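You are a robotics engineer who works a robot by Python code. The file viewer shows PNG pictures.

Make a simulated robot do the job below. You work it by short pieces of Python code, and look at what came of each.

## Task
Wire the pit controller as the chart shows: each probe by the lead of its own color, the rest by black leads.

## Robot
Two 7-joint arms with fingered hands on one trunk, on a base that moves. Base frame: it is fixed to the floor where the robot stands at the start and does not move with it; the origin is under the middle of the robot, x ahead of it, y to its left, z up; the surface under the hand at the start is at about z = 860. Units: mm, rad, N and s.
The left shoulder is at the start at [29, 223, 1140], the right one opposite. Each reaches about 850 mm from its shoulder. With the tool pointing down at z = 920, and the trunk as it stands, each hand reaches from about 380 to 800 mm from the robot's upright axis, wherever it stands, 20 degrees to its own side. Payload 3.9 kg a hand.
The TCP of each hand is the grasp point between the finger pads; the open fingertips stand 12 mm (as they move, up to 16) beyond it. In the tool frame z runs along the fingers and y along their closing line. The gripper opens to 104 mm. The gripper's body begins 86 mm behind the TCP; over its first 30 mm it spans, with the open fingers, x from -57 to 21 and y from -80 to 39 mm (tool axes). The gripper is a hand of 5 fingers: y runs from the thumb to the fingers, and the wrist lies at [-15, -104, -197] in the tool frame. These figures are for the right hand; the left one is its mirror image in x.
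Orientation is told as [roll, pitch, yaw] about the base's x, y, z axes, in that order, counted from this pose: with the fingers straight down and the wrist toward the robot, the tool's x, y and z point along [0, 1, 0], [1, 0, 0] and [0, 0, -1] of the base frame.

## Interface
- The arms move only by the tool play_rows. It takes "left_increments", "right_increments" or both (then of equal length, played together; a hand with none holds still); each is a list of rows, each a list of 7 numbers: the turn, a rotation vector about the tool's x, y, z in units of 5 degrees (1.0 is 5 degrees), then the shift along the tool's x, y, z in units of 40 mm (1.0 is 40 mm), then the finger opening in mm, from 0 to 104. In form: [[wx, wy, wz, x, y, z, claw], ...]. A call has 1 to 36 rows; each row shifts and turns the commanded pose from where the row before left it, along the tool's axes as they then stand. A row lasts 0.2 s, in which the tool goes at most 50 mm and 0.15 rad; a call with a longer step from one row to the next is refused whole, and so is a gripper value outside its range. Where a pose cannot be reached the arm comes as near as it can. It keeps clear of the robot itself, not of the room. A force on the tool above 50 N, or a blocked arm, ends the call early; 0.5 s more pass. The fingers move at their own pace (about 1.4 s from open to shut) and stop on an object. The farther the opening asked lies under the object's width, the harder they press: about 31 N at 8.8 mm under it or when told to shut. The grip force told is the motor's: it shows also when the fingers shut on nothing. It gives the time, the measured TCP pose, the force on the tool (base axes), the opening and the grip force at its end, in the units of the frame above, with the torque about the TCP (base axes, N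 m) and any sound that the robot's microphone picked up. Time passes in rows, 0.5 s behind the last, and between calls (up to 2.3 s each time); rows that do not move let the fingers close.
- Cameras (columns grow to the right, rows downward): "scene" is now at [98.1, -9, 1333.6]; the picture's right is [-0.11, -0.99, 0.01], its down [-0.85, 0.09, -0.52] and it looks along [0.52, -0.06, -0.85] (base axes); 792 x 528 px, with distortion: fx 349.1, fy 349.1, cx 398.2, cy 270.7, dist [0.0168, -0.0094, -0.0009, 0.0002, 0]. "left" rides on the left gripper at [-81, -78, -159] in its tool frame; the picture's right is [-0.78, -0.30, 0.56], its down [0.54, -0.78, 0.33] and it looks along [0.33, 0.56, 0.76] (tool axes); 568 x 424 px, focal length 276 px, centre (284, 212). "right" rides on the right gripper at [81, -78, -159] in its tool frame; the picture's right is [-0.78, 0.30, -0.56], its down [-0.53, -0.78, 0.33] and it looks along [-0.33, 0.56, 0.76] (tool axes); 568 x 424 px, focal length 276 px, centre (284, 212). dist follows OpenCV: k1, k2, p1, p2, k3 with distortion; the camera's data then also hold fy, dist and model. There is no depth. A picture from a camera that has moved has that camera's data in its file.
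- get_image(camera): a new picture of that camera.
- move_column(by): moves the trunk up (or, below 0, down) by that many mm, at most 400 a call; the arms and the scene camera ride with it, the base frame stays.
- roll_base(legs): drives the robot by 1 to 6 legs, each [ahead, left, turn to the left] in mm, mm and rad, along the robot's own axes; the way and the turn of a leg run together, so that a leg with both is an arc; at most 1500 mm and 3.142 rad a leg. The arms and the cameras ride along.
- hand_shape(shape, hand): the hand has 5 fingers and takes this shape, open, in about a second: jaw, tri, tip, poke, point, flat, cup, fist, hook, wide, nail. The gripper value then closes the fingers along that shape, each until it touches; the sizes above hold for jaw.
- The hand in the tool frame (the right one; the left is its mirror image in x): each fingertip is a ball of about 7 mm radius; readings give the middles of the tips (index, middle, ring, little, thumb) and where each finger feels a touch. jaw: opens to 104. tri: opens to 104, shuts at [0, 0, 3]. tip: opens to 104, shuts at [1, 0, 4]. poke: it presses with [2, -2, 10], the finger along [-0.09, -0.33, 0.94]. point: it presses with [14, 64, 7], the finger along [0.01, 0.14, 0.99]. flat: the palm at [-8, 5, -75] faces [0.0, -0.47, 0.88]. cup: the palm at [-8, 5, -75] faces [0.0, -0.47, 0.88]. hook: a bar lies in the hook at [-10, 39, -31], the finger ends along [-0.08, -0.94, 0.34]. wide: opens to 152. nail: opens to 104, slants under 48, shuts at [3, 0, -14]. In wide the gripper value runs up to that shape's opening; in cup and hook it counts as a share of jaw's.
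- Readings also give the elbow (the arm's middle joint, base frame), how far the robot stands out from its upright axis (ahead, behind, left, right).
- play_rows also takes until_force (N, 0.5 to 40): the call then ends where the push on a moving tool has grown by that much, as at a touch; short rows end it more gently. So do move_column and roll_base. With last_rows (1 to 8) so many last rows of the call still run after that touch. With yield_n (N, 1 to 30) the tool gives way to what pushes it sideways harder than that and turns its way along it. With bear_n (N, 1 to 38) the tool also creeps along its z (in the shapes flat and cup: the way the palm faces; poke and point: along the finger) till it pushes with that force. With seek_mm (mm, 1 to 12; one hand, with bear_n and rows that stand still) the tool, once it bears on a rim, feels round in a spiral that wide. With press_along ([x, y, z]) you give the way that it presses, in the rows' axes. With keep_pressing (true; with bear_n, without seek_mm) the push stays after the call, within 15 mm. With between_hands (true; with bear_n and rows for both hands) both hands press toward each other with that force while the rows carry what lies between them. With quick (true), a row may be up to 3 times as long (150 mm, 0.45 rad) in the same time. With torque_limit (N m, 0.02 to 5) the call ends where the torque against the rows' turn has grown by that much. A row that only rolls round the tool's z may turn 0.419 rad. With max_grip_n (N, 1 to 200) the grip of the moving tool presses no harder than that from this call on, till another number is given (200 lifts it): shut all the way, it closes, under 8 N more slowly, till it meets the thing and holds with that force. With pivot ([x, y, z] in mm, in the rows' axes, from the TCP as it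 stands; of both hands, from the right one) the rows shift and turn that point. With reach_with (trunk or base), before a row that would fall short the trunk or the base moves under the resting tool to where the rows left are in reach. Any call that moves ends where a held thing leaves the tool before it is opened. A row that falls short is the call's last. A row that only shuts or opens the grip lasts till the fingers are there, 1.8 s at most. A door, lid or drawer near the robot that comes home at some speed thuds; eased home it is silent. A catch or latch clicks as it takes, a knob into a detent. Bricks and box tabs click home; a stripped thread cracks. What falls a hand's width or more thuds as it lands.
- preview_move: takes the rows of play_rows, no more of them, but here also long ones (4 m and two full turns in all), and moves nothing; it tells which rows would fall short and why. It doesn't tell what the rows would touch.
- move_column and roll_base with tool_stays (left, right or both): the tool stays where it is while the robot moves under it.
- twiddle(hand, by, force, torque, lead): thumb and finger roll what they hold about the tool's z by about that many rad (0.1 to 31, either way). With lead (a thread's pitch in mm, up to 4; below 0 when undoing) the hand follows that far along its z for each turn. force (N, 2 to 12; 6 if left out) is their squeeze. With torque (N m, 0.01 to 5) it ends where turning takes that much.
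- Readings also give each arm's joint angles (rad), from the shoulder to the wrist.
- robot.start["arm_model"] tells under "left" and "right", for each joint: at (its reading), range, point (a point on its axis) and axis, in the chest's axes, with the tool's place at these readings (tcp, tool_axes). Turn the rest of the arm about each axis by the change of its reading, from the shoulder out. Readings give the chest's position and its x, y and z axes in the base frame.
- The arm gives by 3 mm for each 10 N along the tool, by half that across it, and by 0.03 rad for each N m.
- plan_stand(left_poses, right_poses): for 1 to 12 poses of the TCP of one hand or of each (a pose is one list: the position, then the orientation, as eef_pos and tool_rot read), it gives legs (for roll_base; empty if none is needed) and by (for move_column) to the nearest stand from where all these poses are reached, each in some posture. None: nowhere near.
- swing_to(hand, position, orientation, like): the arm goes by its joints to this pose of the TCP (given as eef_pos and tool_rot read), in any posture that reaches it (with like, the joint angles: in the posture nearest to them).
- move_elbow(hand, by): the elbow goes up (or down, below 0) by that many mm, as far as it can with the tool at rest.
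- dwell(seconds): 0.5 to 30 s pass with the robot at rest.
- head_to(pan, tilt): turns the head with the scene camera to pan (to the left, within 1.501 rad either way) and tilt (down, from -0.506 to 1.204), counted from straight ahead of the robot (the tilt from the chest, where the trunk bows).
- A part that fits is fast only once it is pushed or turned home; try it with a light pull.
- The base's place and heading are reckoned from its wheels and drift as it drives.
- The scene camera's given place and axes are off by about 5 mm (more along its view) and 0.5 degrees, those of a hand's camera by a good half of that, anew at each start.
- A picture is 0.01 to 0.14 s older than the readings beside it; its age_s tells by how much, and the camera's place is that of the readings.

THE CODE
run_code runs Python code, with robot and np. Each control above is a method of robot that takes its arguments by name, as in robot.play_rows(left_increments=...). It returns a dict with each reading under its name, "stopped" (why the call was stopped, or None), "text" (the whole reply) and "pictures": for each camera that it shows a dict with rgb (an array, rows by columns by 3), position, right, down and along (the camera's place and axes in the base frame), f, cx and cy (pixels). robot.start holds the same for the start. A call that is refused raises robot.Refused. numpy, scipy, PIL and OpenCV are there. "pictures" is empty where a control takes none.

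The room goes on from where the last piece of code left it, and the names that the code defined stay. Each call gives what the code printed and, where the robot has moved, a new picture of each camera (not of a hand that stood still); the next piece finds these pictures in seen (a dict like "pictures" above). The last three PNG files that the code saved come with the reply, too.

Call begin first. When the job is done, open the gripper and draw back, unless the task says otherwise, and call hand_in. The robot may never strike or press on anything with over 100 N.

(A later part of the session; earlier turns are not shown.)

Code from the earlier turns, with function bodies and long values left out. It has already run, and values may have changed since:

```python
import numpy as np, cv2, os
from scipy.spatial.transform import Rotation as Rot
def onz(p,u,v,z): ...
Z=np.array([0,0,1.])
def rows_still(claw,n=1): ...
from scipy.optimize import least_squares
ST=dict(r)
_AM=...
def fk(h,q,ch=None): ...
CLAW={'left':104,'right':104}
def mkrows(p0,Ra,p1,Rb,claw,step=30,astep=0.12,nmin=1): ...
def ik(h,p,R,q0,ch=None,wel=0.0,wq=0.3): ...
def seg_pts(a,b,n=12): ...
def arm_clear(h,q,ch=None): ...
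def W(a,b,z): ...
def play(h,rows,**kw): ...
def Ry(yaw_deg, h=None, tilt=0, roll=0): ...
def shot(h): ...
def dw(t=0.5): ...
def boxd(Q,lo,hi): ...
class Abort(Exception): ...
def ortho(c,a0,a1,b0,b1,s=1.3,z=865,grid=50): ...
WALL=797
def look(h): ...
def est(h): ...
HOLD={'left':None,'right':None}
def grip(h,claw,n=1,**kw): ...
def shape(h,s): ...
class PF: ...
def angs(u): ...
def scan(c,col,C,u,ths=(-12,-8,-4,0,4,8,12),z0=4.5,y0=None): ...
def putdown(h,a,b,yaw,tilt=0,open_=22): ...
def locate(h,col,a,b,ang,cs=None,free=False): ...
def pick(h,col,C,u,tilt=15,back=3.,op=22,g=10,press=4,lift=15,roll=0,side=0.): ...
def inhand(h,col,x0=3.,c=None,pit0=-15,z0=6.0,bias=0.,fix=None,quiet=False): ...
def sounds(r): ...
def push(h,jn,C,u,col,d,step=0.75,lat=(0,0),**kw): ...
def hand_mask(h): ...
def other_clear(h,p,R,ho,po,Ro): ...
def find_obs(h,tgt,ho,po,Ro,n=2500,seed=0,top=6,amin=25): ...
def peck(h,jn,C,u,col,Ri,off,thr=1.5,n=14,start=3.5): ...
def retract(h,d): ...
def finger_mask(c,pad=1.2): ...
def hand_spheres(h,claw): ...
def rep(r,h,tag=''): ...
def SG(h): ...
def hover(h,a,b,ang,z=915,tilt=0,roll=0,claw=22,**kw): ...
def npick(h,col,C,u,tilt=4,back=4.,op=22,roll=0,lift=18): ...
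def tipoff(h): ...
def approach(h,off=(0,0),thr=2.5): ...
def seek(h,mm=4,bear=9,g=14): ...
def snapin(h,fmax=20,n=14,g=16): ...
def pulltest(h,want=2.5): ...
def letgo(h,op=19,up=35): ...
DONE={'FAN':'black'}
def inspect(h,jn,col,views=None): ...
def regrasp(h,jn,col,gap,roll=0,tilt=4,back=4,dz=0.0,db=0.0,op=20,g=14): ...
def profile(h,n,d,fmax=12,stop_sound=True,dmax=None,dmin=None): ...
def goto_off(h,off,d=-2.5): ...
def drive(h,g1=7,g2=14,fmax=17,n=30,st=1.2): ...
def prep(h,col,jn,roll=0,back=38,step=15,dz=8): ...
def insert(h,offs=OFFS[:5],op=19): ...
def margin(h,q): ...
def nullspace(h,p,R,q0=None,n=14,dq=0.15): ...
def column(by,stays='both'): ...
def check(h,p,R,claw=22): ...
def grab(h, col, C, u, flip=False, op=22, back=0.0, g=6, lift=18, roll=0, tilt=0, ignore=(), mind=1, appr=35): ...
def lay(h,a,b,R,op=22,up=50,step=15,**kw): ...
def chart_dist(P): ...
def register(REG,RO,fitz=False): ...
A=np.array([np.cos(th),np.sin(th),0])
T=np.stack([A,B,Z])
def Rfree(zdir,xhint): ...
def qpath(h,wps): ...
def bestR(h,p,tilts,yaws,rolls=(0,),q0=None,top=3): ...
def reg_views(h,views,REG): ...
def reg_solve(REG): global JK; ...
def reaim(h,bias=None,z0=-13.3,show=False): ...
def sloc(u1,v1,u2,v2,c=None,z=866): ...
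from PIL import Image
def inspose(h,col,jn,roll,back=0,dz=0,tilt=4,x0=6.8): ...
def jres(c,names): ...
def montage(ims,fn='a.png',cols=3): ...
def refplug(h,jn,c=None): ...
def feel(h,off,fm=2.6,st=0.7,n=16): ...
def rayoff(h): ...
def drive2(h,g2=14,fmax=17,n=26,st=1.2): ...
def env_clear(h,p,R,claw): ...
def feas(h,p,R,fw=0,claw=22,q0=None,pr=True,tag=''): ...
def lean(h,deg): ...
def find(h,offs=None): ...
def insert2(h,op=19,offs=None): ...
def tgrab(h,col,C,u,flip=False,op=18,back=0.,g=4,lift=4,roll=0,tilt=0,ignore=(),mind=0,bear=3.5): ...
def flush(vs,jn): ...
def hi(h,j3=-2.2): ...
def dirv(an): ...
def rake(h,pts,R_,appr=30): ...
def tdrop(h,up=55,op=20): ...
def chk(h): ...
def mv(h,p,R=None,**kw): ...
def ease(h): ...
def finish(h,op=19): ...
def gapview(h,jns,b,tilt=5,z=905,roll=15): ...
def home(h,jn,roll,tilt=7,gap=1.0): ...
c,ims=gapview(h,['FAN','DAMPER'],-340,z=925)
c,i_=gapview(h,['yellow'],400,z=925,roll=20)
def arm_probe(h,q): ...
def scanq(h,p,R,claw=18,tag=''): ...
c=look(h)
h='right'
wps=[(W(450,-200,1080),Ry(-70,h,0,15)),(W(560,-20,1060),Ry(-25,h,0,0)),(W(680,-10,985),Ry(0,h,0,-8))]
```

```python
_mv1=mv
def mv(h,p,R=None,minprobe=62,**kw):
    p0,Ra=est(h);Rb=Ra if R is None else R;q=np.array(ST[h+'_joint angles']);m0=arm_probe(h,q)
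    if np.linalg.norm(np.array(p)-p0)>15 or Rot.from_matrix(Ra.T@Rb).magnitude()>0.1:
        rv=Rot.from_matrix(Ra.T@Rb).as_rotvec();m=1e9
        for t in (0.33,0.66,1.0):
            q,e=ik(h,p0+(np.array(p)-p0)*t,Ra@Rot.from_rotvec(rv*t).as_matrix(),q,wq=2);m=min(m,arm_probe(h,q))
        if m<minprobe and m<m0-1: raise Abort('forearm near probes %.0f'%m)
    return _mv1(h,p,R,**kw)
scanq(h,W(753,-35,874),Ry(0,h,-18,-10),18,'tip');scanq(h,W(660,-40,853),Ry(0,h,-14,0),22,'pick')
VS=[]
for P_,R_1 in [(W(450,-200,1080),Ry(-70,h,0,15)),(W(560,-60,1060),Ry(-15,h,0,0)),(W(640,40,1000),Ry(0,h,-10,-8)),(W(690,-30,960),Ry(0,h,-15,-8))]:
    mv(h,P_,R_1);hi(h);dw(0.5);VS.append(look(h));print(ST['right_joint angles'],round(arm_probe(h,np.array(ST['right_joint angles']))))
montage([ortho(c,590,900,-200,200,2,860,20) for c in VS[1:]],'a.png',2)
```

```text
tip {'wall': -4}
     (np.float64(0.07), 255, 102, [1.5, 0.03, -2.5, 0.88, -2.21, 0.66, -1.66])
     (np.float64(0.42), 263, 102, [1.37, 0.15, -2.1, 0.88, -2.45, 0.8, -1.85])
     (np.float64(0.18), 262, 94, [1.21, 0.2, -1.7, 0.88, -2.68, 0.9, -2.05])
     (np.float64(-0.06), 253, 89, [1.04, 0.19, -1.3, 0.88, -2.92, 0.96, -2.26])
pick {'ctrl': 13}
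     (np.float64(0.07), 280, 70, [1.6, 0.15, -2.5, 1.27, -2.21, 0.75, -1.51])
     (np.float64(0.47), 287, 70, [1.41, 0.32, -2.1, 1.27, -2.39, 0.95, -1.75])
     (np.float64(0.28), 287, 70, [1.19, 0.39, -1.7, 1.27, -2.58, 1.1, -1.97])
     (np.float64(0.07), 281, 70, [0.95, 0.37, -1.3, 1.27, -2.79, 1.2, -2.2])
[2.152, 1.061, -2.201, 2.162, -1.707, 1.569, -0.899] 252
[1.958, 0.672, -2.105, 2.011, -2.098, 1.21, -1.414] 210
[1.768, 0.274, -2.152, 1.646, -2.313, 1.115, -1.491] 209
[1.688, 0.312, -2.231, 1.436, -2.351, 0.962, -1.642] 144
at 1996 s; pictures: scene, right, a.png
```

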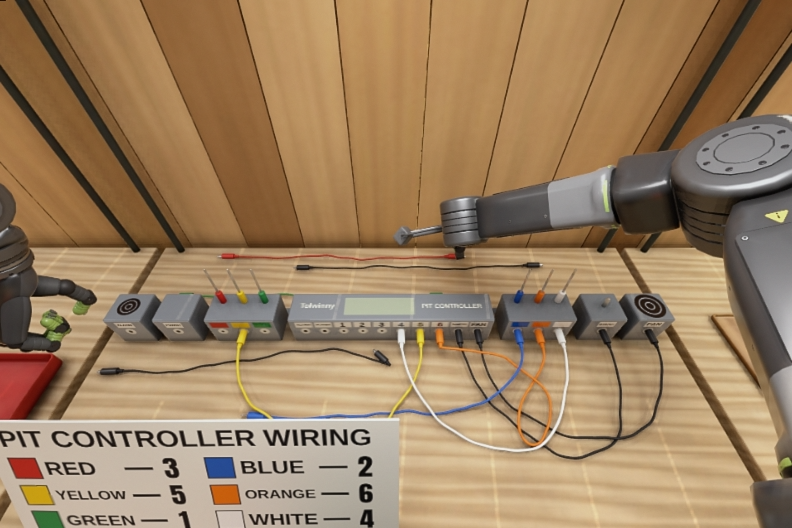

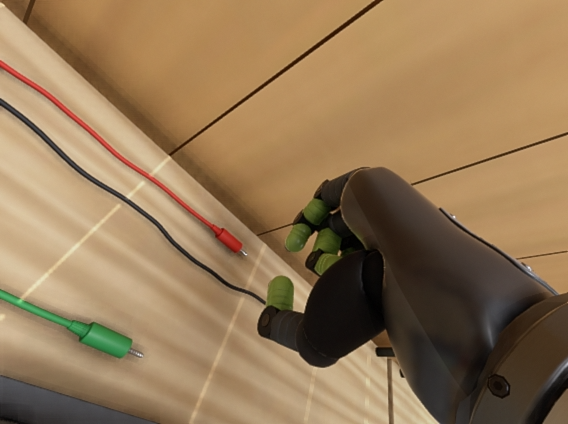

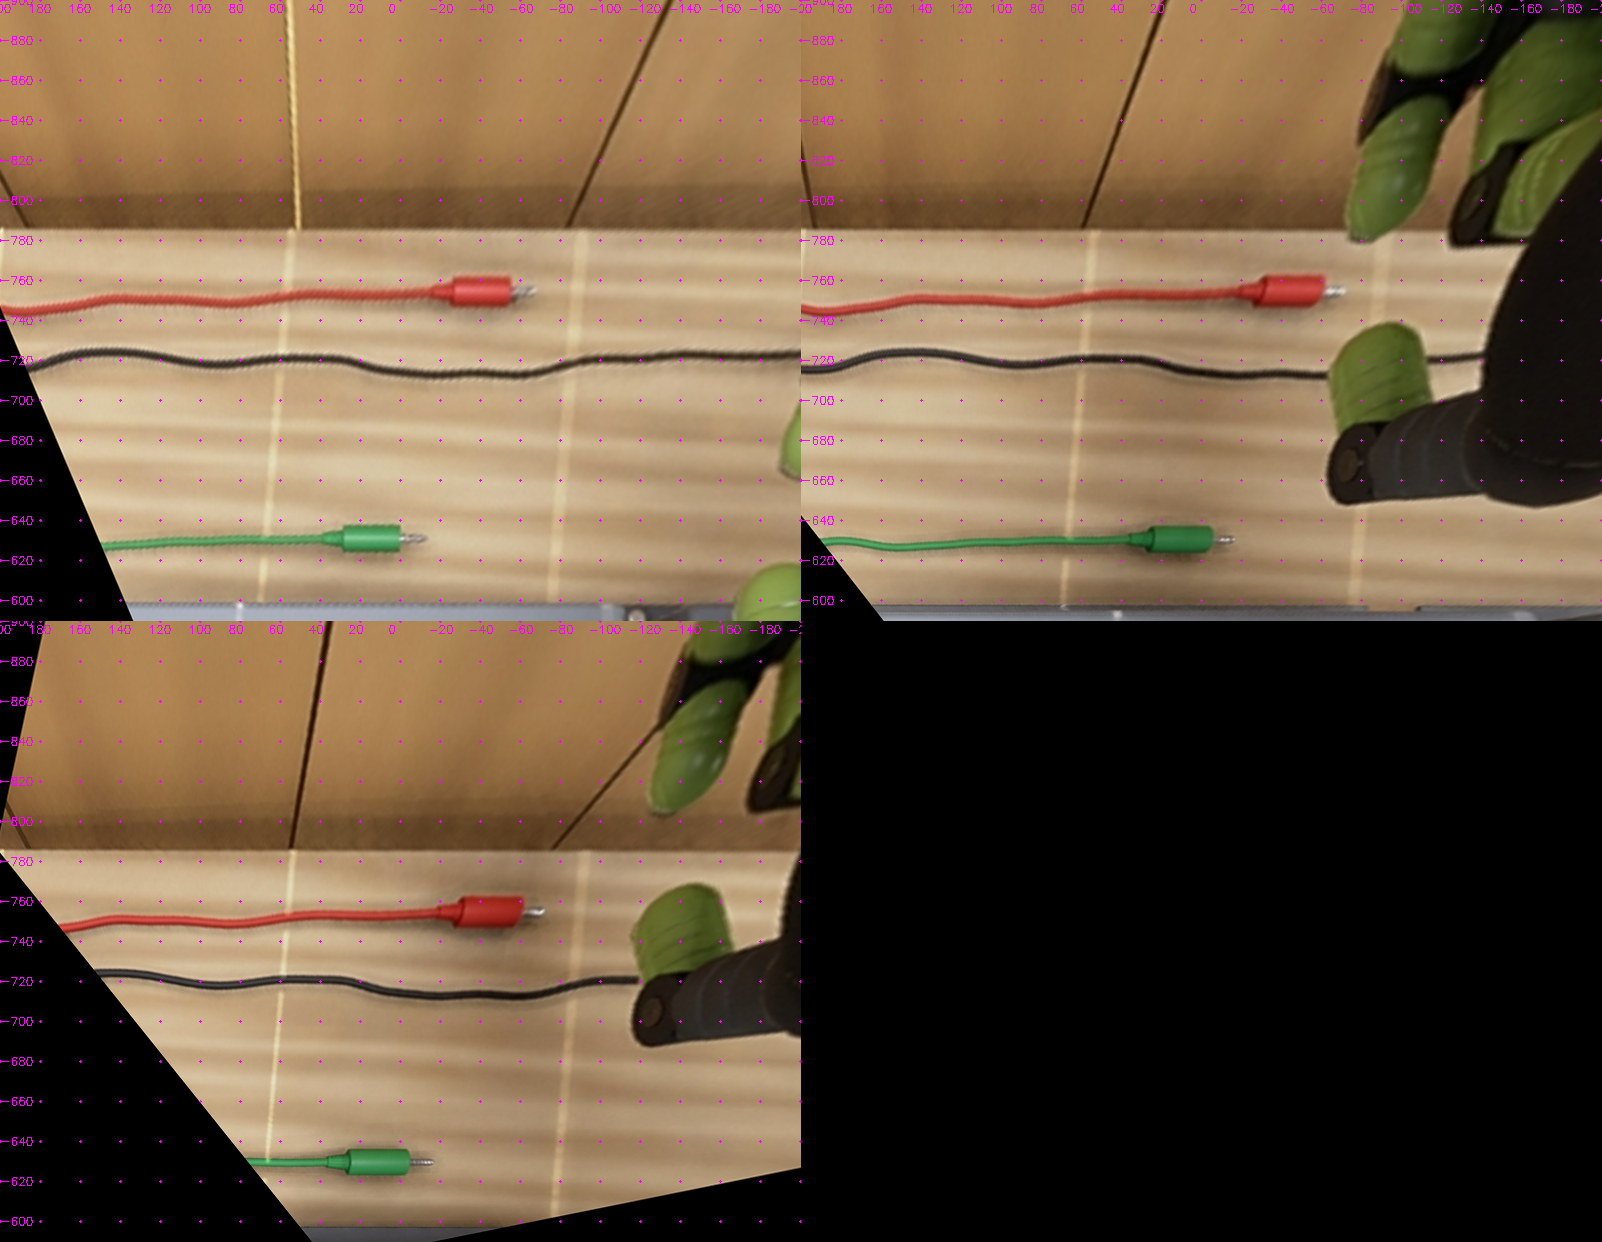

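```python
WALL=802
C,u,ims=locate(h,'red',753,-41,-90,cs=VS[2:]);t=T@C
shape(h,'tip');grip(h,17,2,max_grip_n=5)
R1_=Ry(0,h,-15,-13);pin=np.array([0.7,-0.4,3.5]);pg=C-R1_@pin-1.0*A
check(h,pg+4*Z,R1_,17)
mv(h,pg+45*Z,R1_,mind=1);hi(h,-2.15);mv(h,pg+17*Z,R1_,mind=1,fine=2,step=10,ignore=('table',))
p,R=est(h);r=play(h,mkrows(p,R,p-18*Z,R,17,step=2),until_force=2.0);rep(r,h,'touch');p,R=est(h);print(T@p,ST['right_joint angles'],arm_probe(h,np.array(ST['right_joint angles'])))
```

```text
plug [750.02 -39.71 866.  ] ang -89.7 pitch 0.0 q 0.67
 refined [749.92 -39.37 866.  ] ang -90.3 pitch 0.0 q 0.33
{'table': 0, 'wall': 9, 'ctrl': 38} q [ 1.43  0.18 -2.26  1.   -2.52  0.74 -1.6 ] err 0.0 margin 0.30 arm 272
touch z 876.3 w 16.5 g 0.1 F [-0.19 -0.07  0.1 ] touch [[3.8, -19.8, 12.1]] stopped in row 7 (right hand): the force on the tool changed 
[748.42 -37.97 877.1 ] [1.428, 0.206, -2.199, 1.025, -2.541, 0.775, -1.639] 93.93514512620399
at 2005 s; pictures: scene, right
```

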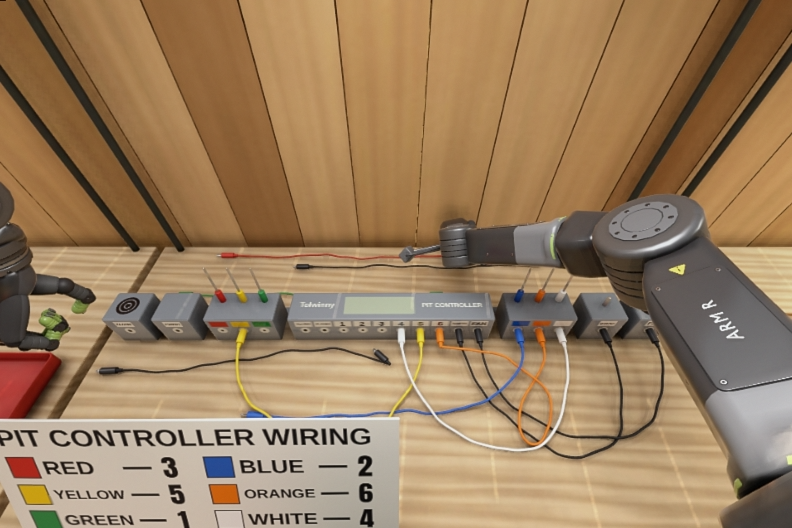

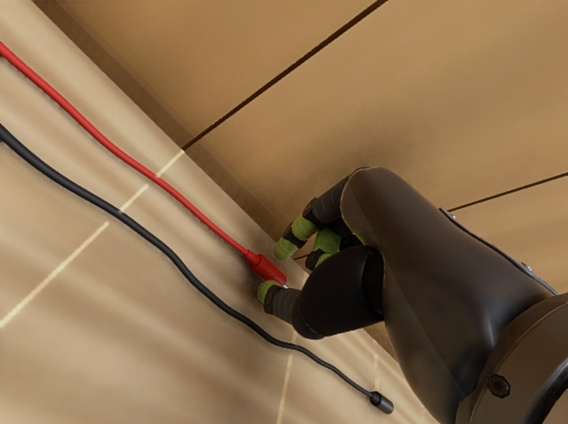

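```python
R2_=Ry(0,h,-15,-4);check(h,W(745,-38,874),R2_,17)
mv(h,W(745,-38,876),R2_,step=3,astep=0.04,ignore=('table',),mind=2)
p,R=est(h);r=play(h,mkrows(p,R,p-8*Z,R,17,step=2),until_force=2.0);rep(r,h,'touch')
dn=[float(x) for x in R2_.T@(-Z)];play(h,rows_still(17,2),bear_n=3.5,press_along=dn);CLAW[h]=0
r=play(h,rows_still(0,3),bear_n=3.5,press_along=dn,max_grip_n=5);rep(r,h,'shut');HOLD[h]='red'
p,R=est(h);r=play(h,mkrows(p,R,p+11*Z,R,0,step=3)+rows_still(0,1));rep(r,h,'lift');print(ST['right_fingertips'])
```

```text
{'table': 2, 'wall': 7} q [ 1.41  0.17 -2.13  0.89 -2.24  0.78 -1.95] err 0.0 margin 0.44 arm 266
touch z 873.2 w 16.5 g 0.1 F [0.14 0.79 0.7 ] touch [[2.6, -19.8, 12.5]] stopped in row 3 (right hand): the force on the tool changed 
shut z 872.8 w 7.3 g 4.6 F [-0.72  0.35  2.37] touch [[1.0, 7.7, 5.7], [-1.0, -4.9, 4.2]]  
lift z 882.9 w 6.9 g 2.9 F [-0.28 -0.1   0.  ] touch [[2.4, 4.7, 5.9], [0.2, -3.6, 4.4]]  
[[1.4, 10.1, 4.2], [-8.8, -2.9, -53.8], [-24.9, -6.3, -62.2], [-37.1, -7.7, -66.6], [-0.5, -10.0, 2.7]]
at 2011 s; pictures: scene, right
```

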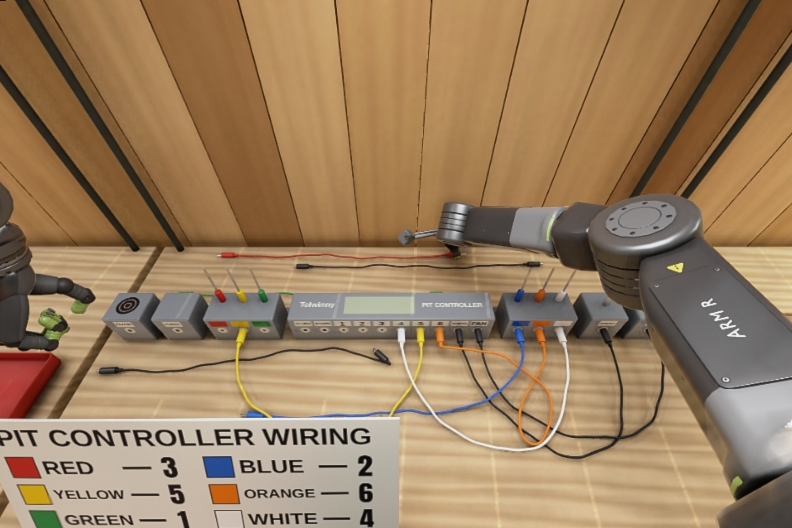

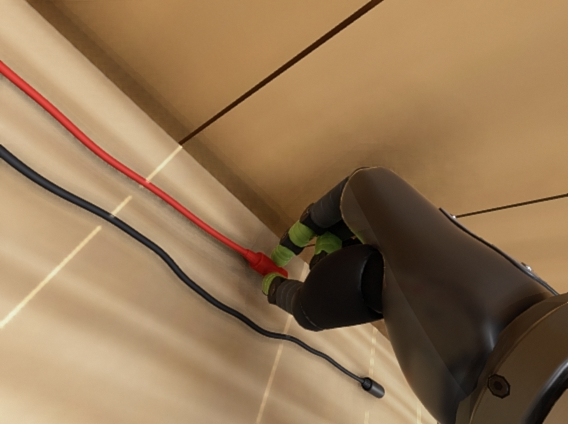

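```python
r=mv(h,W(690,-38,884),Ry(-8,h,-15,0),step=12,ignore=('table',));rep(r,h,'carry')
r=mv(h,W(664,-36,877),Ry(-12,h,-15,0),step=12,ignore=('table',));rep(r,h,'carry')
tdrop(h,up=70);shape(h,'nail');grip(h,20,2,max_grip_n=6);mv(h,W(660,-20,925),Ry(-12,h,-12,0));dw(0.5)
C,u,ims=locate(h,'red',664,-40,-102);c=look(h);montage([ortho(c,590,790,-120,120,3,863,20)]+ims,'a.png',2)
```

```text
carry z 884.3 w 6.9 g 2.4 F [-0.32 -0.01  0.3 ] touch [[1.8, 5.2, 5.7], [0.5, -5.2, 4.5]]  
carry z 875.8 w 6.9 g 2.7 F [ 1.02 -0.49  0.8 ] touch [[1.5, 5.3, 6.4], [-0.2, -3.8, 3.7]]  
plug [663.57 -33.9  866.  ] ang -102.5 pitch 0.0 q 0.68
 refined [663.65 -34.21 866.  ] ang -102.4 pitch 0.0 q 0.19
at 2023 s; pictures: scene, right, a.png
```

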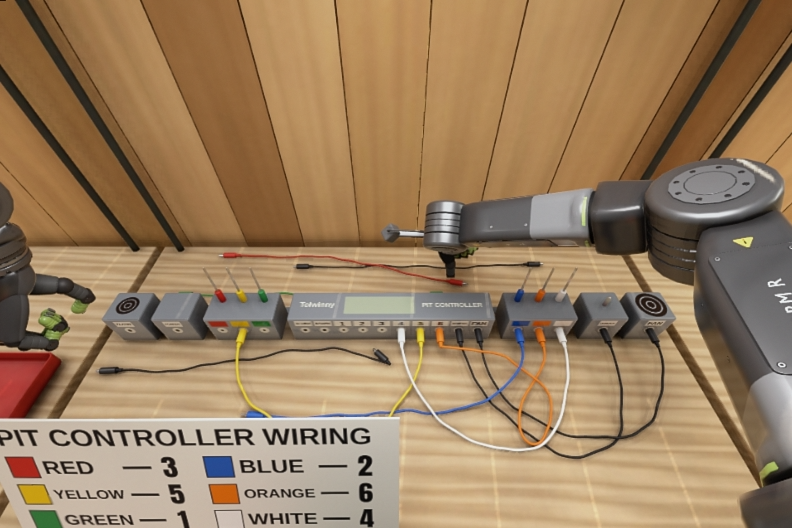

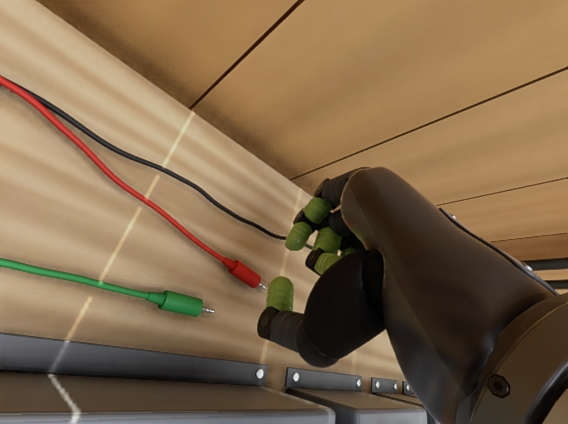

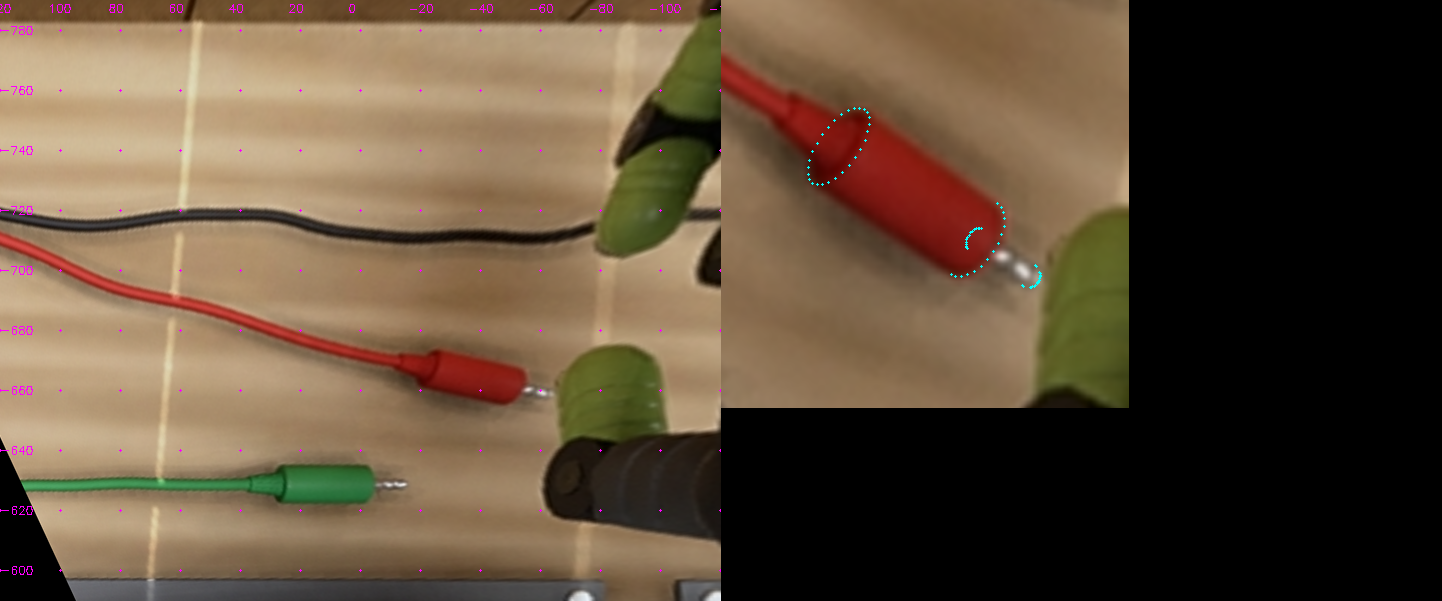

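```python
u2=dirv(-99)
r=grab(h,'red',C,u2,flip=True,op=19,back=0,tilt=-12,g=7,lift=18)
wps=[(W(655,-10,990),Ry(-20,h,-8,0)),(W(600,40,1060),Ry(-70,h,0,10)),(W(590,80,1130),Ry(-125,h,0,40)),(W(640,150,1280),Ry(-150,h,0,70)),(W(660,170,1420),Ry(-150,h,0,85)),(W(650,170,1545),Ry(-150,h,0,95)),(W(430,200,1545),Ry(-140,h,0,95)),(W(428,260,1450),Ry(-135,h,0,85))]
qpath(h,wps)
```

```text
touch z 853.3 w 19.1 g 0.0 F [-1.1  -0.49  1.8 ] touch [[7.0, 12.8, -7.1]] stopped in row 8 (right hand): the force on the tool changed 
shut z 852.8 w 8.5 g 5.8 F [-0.11  0.04  1.85] touch [[3.4, 8.3, -11.6], [3.3, -6.9, -14.9]]  
lift z 870.6 w 7.8 g 3.2 F [ 0.   -0.13  0.18] touch [[4.6, 5.5, -13.7], [3.4, -6.5, -15.1]]  
[655. -10. 990.] [ 1.65  0.32 -1.98  1.44 -2.13  1.3  -1.55] e 0.0 margin 0.49 arm 285 wrist [ 561.   38. 1187.] elbow [ 407. -201. 1294.] {'table': 17, 'ctrl': 22}
[ 600.   40. 1060.] [ 1.69  0.2  -1.76  1.36 -1.76  1.76 -0.81] e 0.0 margin 0.25 arm 288 wrist [ 562.   99. 1272.] elbow [ 414. -162. 1312.] {}
[ 590.   80. 1130.] [ 1.67  0.36 -1.49  1.48 -1.5   1.64  0.16] e 0.0 margin 0.24 arm 297 wrist [ 551.   50. 1348.] elbow [ 402. -211. 1310.] {}
[ 640.  150. 1280.] [ 1.82  0.27 -1.37  1.51 -1.73  1.41  0.73] e 0.0 margin 0.42 arm 311 wrist [ 503.   88. 1446.] elbow [ 401. -184. 1360.] {}
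[ 660.  170. 1420.] [ 1.97  0.21 -1.28  1.34 -1.77  1.35  0.67] e 0.0 margin 0.60 arm 312 wrist [ 490.   89. 1541.] elbow [ 387. -163. 1409.] {}
[ 650.  170. 1545.] [ 2.13  0.15 -1.2   1.16 -1.77  1.33  0.59] e 0.0 margin 0.55 arm 317 wrist [ 464.   80. 1632.] elbow [ 364. -146. 1456.] {}
[ 430.  200. 1545.] [ 2.27  0.26 -1.03  1.74 -1.59  1.5   1.  ] e 0.0 margin 0.51 arm 322 wrist [ 263.   79. 1632.] elbow [ 331. -180. 1491.] {}
[ 428.  260. 1450.] [ 2.16  0.12 -1.13  1.77 -1.58  1.45  1.02] e 0.0 margin 0.52 arm 320 wrist [ 285.  138. 1571.] elbow [ 358. -137. 1467.] {}
at 2031 s; pictures: scene, right
```

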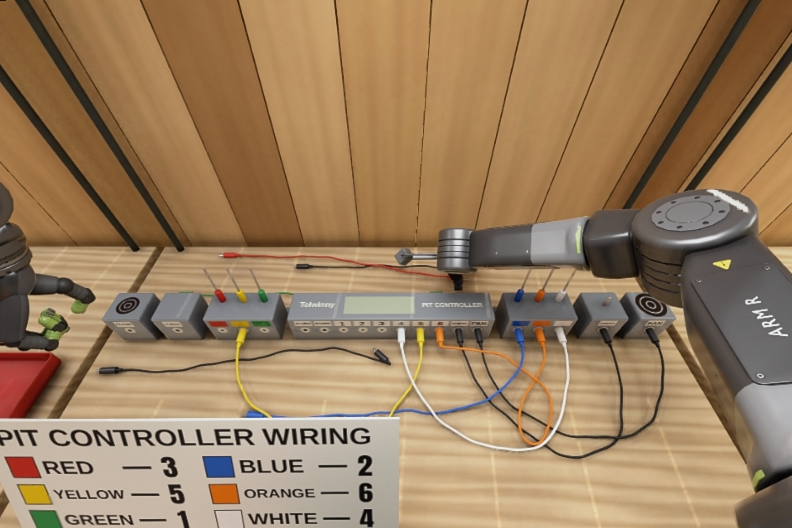

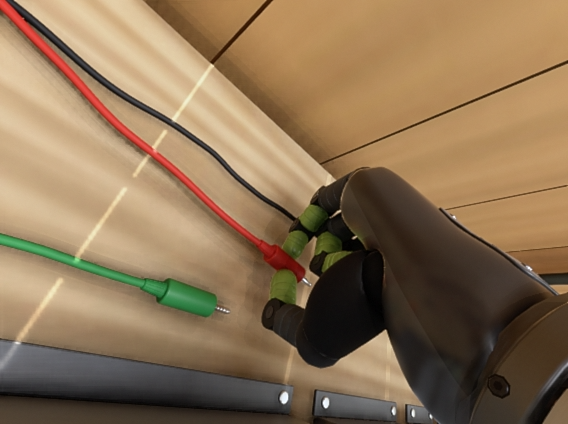

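```python
r=play(h,rows_still(0,4),max_grip_n=7);rep(r,h,'hold');print(r['text'][:900])
```

```text
hold z 870.6 w 7.8 g 2.9 F [ 0.   -0.13 -0.18] touch [[4.3, 4.2, -14.2], [3.0, -7.2, -14.6]]  
time_s: 2031.9
left_eef_pos: [600.5, 381.5, 1049.6]
left_tool_rot: [0.002, 0.438, 2.106]
left_ft_force: [-1.0, 0.1, -0.4]
left_mean force: [-0.27, -0.25, 0.07]
left_ft_torque: [-0.01, -0.02, 0.01]
left_gripper_width: 19.9
left_grasp_force: 0.0
left_shape: nail
left_fingertips: [[-3.5, 17.2, -13.8], [9.5, -3.9, -46.9], [25.3, -7.5, -55.2], [36.0, -7.7, -61.9], [-1.6, -17.2, -14.9]]
left_joint angles: [1.99, 1.454, -2.033, 1.908, -1.592, 1.712, -0.246]
left_elbow: [366.7, 565.4, 1290.2]
right_eef_pos: [612.4, -259.8, 870.6]
right_tool_rot: [-0.211, 0.0, -0.496]
right_ft_force: [0.2, 0.1, 0.3]
right_mean force: [-0.04, -0.12, -0.18]
right_ft_torque: [0.02, 0.01, -0.02]
right_gripper_width: 7.8
right_grasp_force: 2.9
right_shape: nail
right_fingertips: [[2.8, 10.4, -14.2], [-8.1, -2.8, -55.1], [-25.1, -6.1, -62.0], [-37.1, -6.1, -68.7], [2.4, -12.4, -14.4]]
right_touch: [[4.3, 4.2, -14.2], -
at 2032 s; pictures: scene
```

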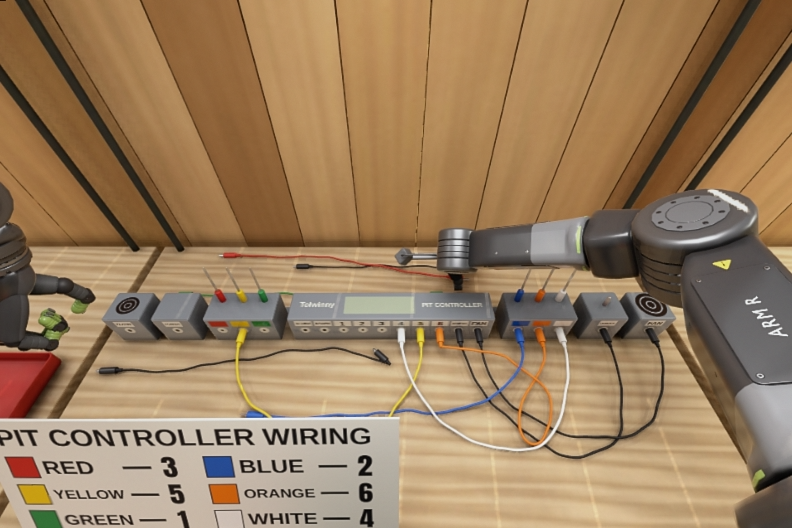

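```python
p,R=est(h);r=play(h,mkrows(p,R,p-21*Z,R,0,step=2.5),until_force=2.0);grip(h,19,2);HOLD[h]=None
p,R=est(h);mv(h,p+40*Z,R,mind=1);dw(0.5)
C,u,ims=locate(h,'red',664,-35,-100)
r=grab(h,'red',C,u,flip=True,op=19,back=0,tilt=-10,g=6,lift=18);rep(dw(1.0),h,'hold');montage(ims)
```

```text
plug [664.23 -34.15 866.  ] ang -104.0 pitch 0.0 q 0.67
 refined [664.31 -34.   866.  ] ang -104.3 pitch 0.0 q 0.19
touch z 852.8 w 18.8 g 0.1 F [-0.64  0.3   1.3 ] touch [[6.6, 11.7, -6.8]] stopped in row 8 (right hand): the force on the tool changed 
shut z 855.2 w 7.7 g 6.5 F [ 0.12 -0.17  3.04] touch [[4.8, 6.5, -11.8], [3.1, -7.5, -13.6]]  
lift z 871.0 w 7.8 g 2.9 F [ 0.12  0.08 -0.02] touch [[3.3, 5.2, -14.0], [1.5, -6.9, -15.4]]  
hold z 870.9 w 7.8 g 3.4 F [-0.23 -0.19  0.21] touch [[2.9, 5.0, -14.4], [2.3, -7.2, -15.1]]
at 2046 s; pictures: scene, right, a.png
```

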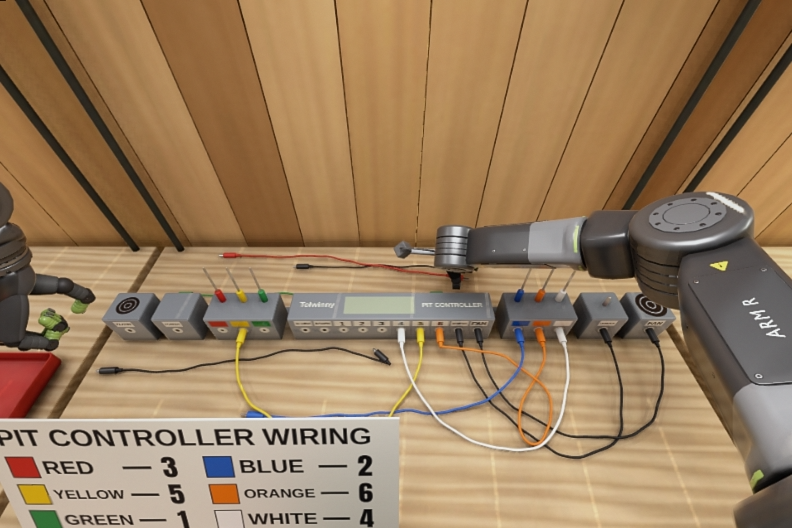

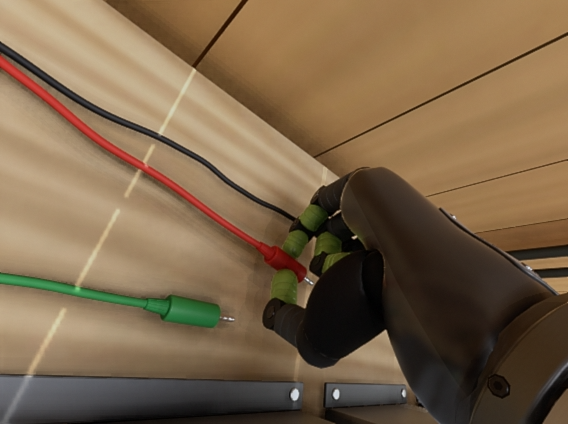

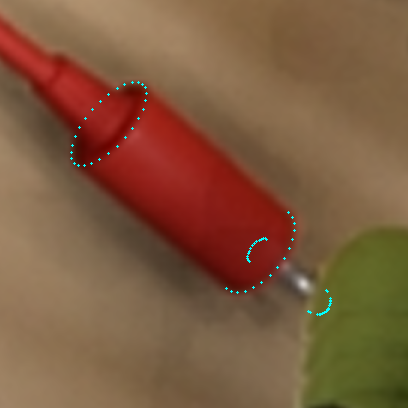

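```python
for g_ in (8,11):
    r=play(h,rows_still(0,4),max_grip_n=g_);rep(r,h,'g%d'%g_)
print([l for l in r['text'].split('\n') if not l.startswith('left')])
```

```text
g8 z 870.9 w 7.8 g 4.0 F [-0.12 -0.27 -0.21] touch [[2.7, 4.2, -14.4], [2.1, -6.8, -15.5]]  
g11 z 870.9 w 7.7 g 4.6 F [0.02 0.41 0.04] touch [[3.4, 5.2, -14.0], [2.0, -7.0, -15.0]]  
['time_s: 2047.9', 'right_eef_pos: [614.7, -259.5, 870.9]', 'right_tool_rot: [-0.173, 0.002, -0.589]', 'right_ft_force: [-0.8, 0.6, 0.0]', 'right_mean force: [0.16, 0.38, 0.04]', 'right_ft_torque: [-0.03, 0.01, 0.05]', 'right_gripper_width: 7.7', 'right_grasp_force: 4.6', 'right_shape: nail', 'right_fingertips: [[3.6, 10.1, -14.1], [-9.3, -3.3, -56.5], [-25.2, -5.2, -63.1], [-35.8, -6.3, -68.9], [1.6, -13.1, -15.1]]', 'right_touch: [[3.4, 5.2, -14.0], -, -, -, [2.0, -7.0, -15.0]]', 'right_joint angles: [1.445, 0.304, -2.073, 1.267, -2.297, 1.07, -1.581]', 'right_elbow: [316.1, -322.7, 1226.1]', "right joints allow a turn about the tool's z of: [1.047, -0.873]", 'trunk travel left (down, up): [-390.0, 1.0]', 'robot x, y, heading: [116.2, 70.5, -0.356]', 'stands out: [639.0, 301.0, 614.0, 382.0]', 'chest position: [90.1, 86.4, 1276.1]', 'chest axes: [[0.9382, -0.3461, -0.0015], [0.3461, 0.9382, -0.0016], [0.002, 0.001, 1.0]]', 'head pan, tilt: [-0.002, 0.852]']
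at 2048 s; pictures: scene
```

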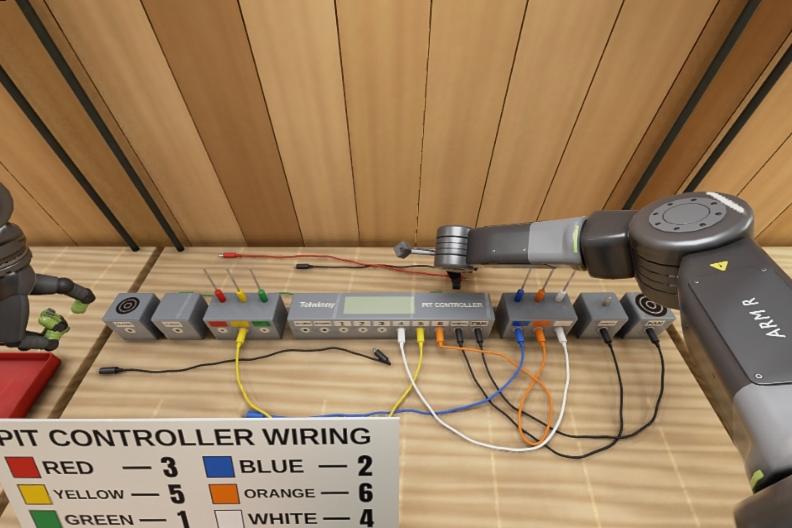

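```python
c0=look(h)
r=play(h,rows_still(0,4),max_grip_n=14);rep(r,h,'g14');rep(dw(2.0),h,'hold');c1=look(h)
montage([np.asarray(Image.fromarray(c['rgb'][215:315,235:335]).resize((500,500),Image.LANCZOS)) for c in (c0,c1)])
```

```text
g14 z 870.9 w 7.4 g 6.2 F [ 0.12 -0.42  0.02] touch [[4.4, 4.5, -14.1], [2.6, -6.6, -14.6]]  
hold z 870.9 w 7.4 g 5.9 F [-0.07 -0.04 -0.01] touch [[3.9, 5.1, -14.5], [3.0, -7.0, -14.7]]
at 2051 s; pictures: scene, a.png
```

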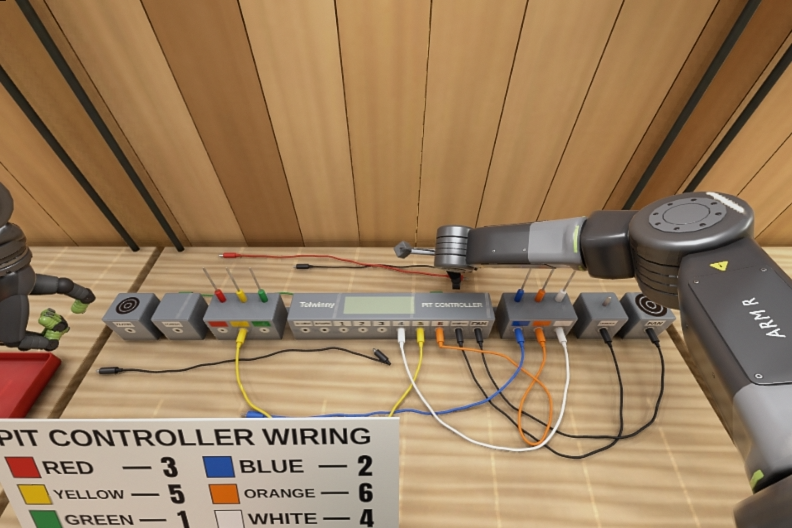

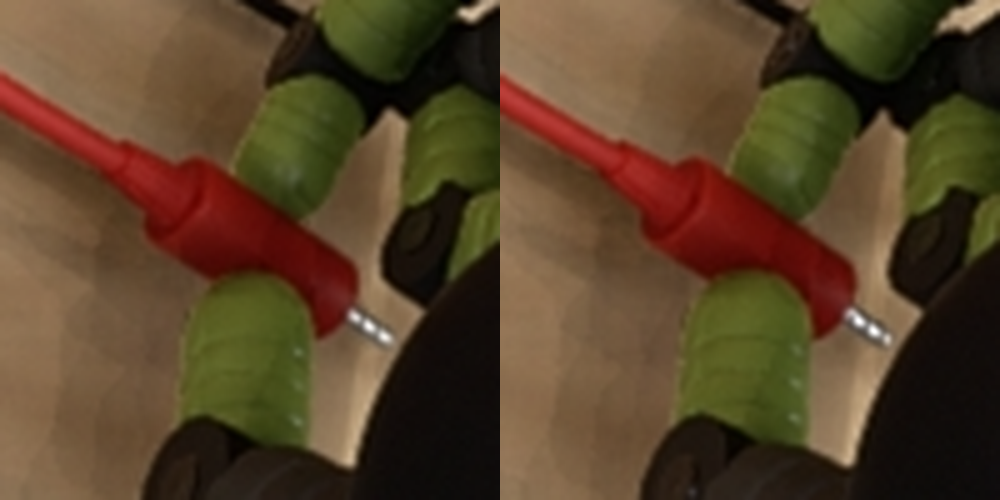

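```python
GL={'right':14,'left':6}
def keepgrip(h,want=6.0):
    g=ST[h+'_grasp_force']
    if g<want-1.8 or g>want+3:
        GL[h]=float(np.clip(GL[h]*want/max(g,1),want,20));r=play(h,rows_still(0,3),max_grip_n=GL[h]);rep(r,h,'regulate %.0f'%GL[h])
for P_,R_1 in wps[:6]:
    r=mv(h,P_,R_1,step=16);rep(r,h,'up');keepgrip(h)
dw(2.0)
```

```text
up z 990.4 w 7.4 g 6.4 F [ 0.23 -0.66 -0.6 ] touch [[4.3, 5.5, -13.9], [2.4, -6.6, -14.9]]  
up z 1058.8 w 7.4 g 6.6 F [ 0.23 -0.66  0.2 ] touch [[3.5, 5.1, -13.8], [3.1, -6.7, -14.6]]  
up z 1129.5 w 7.4 g 6.5 F [-0.18  1.1   0.8 ] touch [[3.7, 4.5, -14.0], [4.3, -7.6, -15.2]]  
up z 1277.2 w 7.2 g 6.1 F [ 0.07 -0.5  -0.3 ] touch [[3.7, 4.2, -14.0], [3.3, -6.9, -15.2]]  
up z 1421.8 w 7.2 g 6.9 F [0.92 0.11 0.3 ] touch [[3.7, 4.9, -14.5], [3.0, -6.7, -15.0]]  
up z 1543.6 w 7.2 g 6.4 F [-0.18 -0.38 -0.3 ] touch [[3.8, 5.4, -14.1], [3.3, -7.0, -14.8]]
at 2069 s; pictures: scene, right
```

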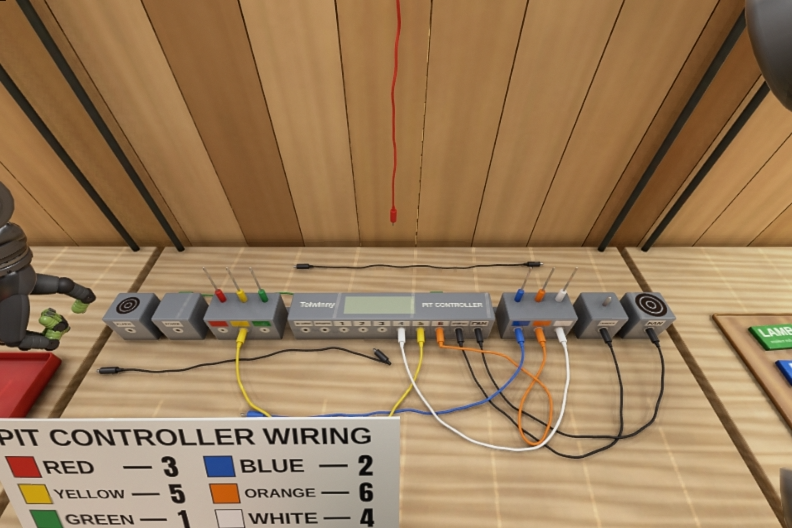

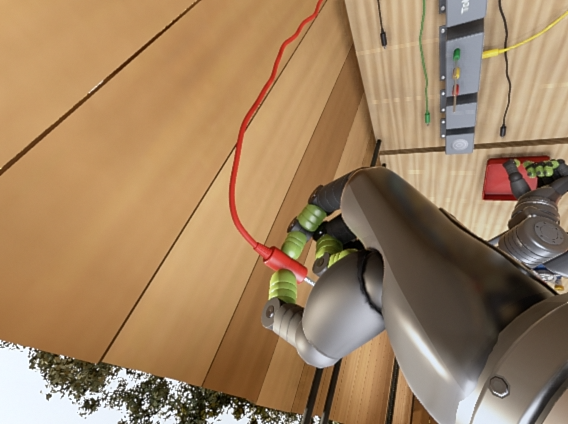

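```python
s=shot('scene')
def ona(c,u,v,a):
    p1,p2=T@onz(c,u,v,900),T@onz(c,u,v,1000);return p1+(p2-p1)*(a-p1[0])/(p2[0]-p1[0])
print('tip',ona(s,393,224,668))
mv(h,W(500,220,1555),Ry(-142,h,0,95),step=10);mv(h,W(412,290,1545),Ry(-138,h,0,95),step=8);dw(3.0)
s=shot('scene');cl=look('left');print(T@est(h)[0],ST['right_joint angles'])
montage([s['rgb'],cl['rgb']],'a.png',2)
```

```text
tip [ 668.    113.7  1033.66]
[ 411.66  289.4  1545.62] [2.29, 0.007, -1.026, 1.562, -1.682, 1.491, 1.026]
at 2083 s; pictures: scene, right, a.png
```

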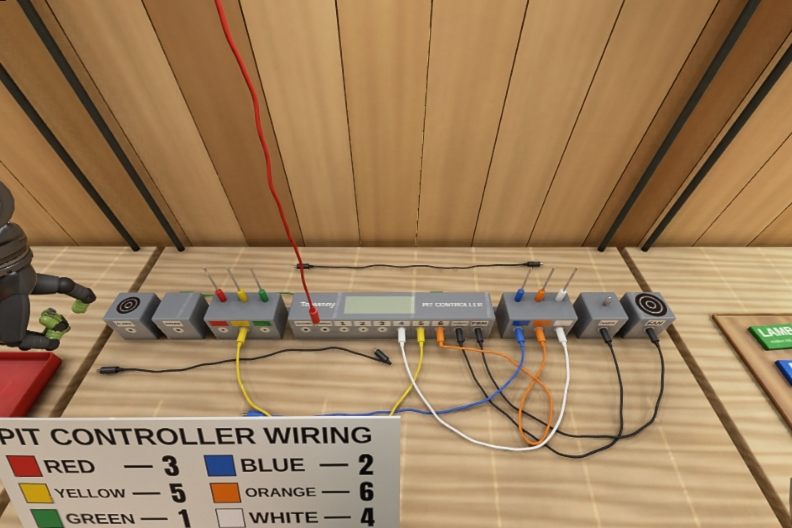

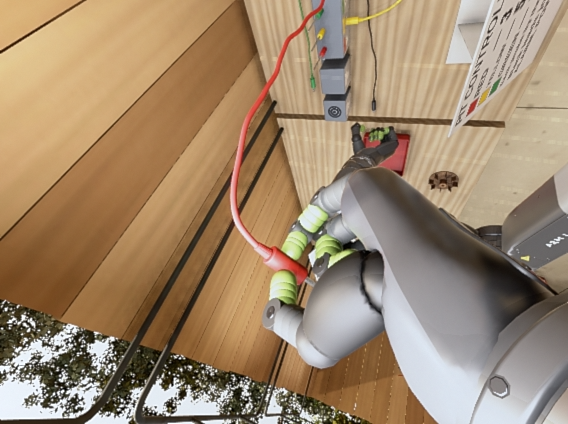

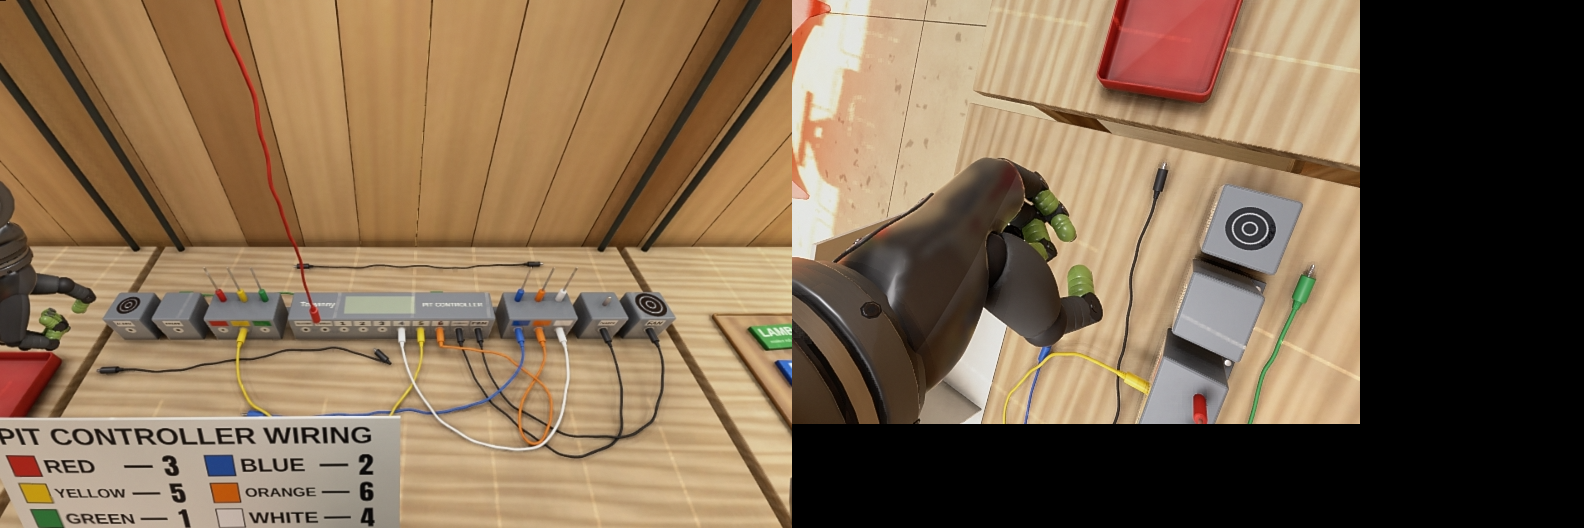

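```python
p,R=est(h);print('tip',T@onz(s,317,323,1033),'model',T@(p+R@np.array([60,0,-14.])))
mv(h,W(405,340,1400),Ry(-132,h,0,85),step=8);dw(2.5);s=shot('scene');p,R=est(h);print('model',T@(p+R@np.array([60,0,-14.])),ST['right_joint angles'])
Image.fromarray(s['rgb'][290:430,220:420]).resize((1000,700),Image.LANCZOS).save('s.png')
```

```text
tip [ 445.18  229.68 1033.  ] model [ 441.7   235.62 1544.2 ]
model [ 441.2   289.11 1400.69] [2.313, -0.024, -1.37, 1.724, -1.555, 1.169, 1.138]
at 2091 s; pictures: scene, right, s.png
```

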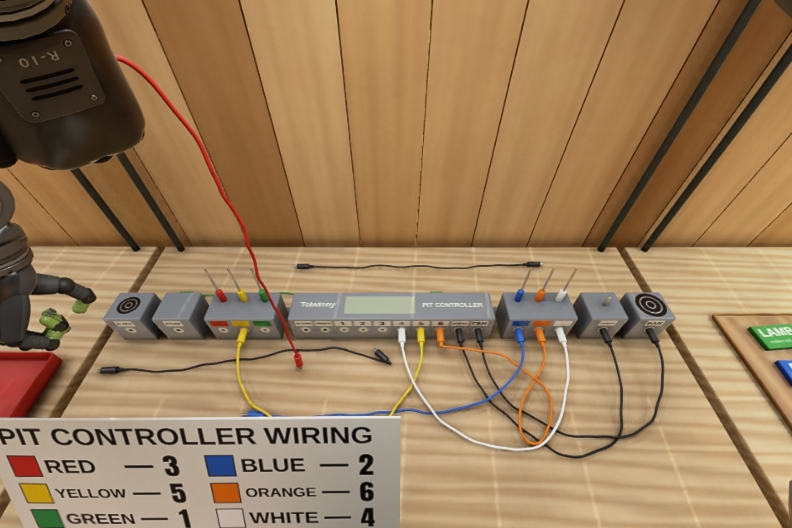

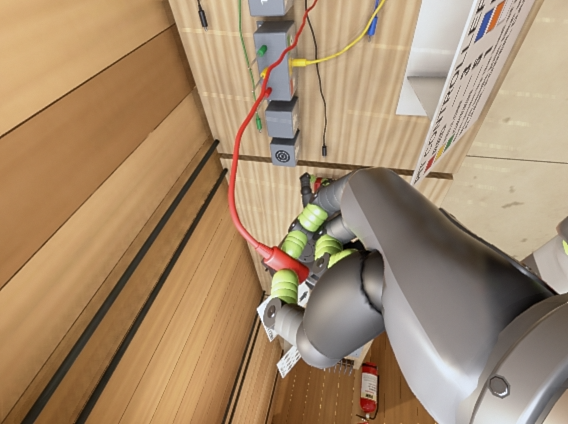

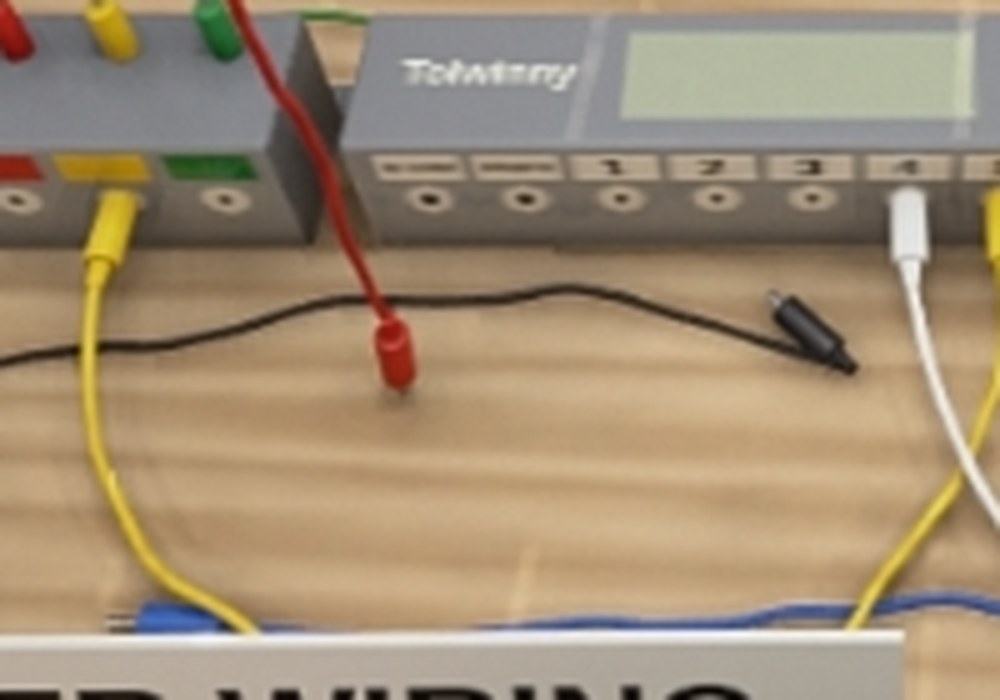

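```python
for P_,R_1 in [(W(393,290,1392),Ry(-134,h,0,85)),(W(388,230,1366),Ry(-137,h,0,82)),(W(385,160,1325),Ry(-140,h,0,78))]:
    r=mv(h,P_,R_1,step=8);keepgrip(h)
dw(1.0);s=shot('scene');Image.fromarray(s['rgb'][290:430,220:420]).resize((1000,700),Image.LANCZOS).save('s.png')
```

```text
at 2102 s; pictures: scene, right, s.png
```

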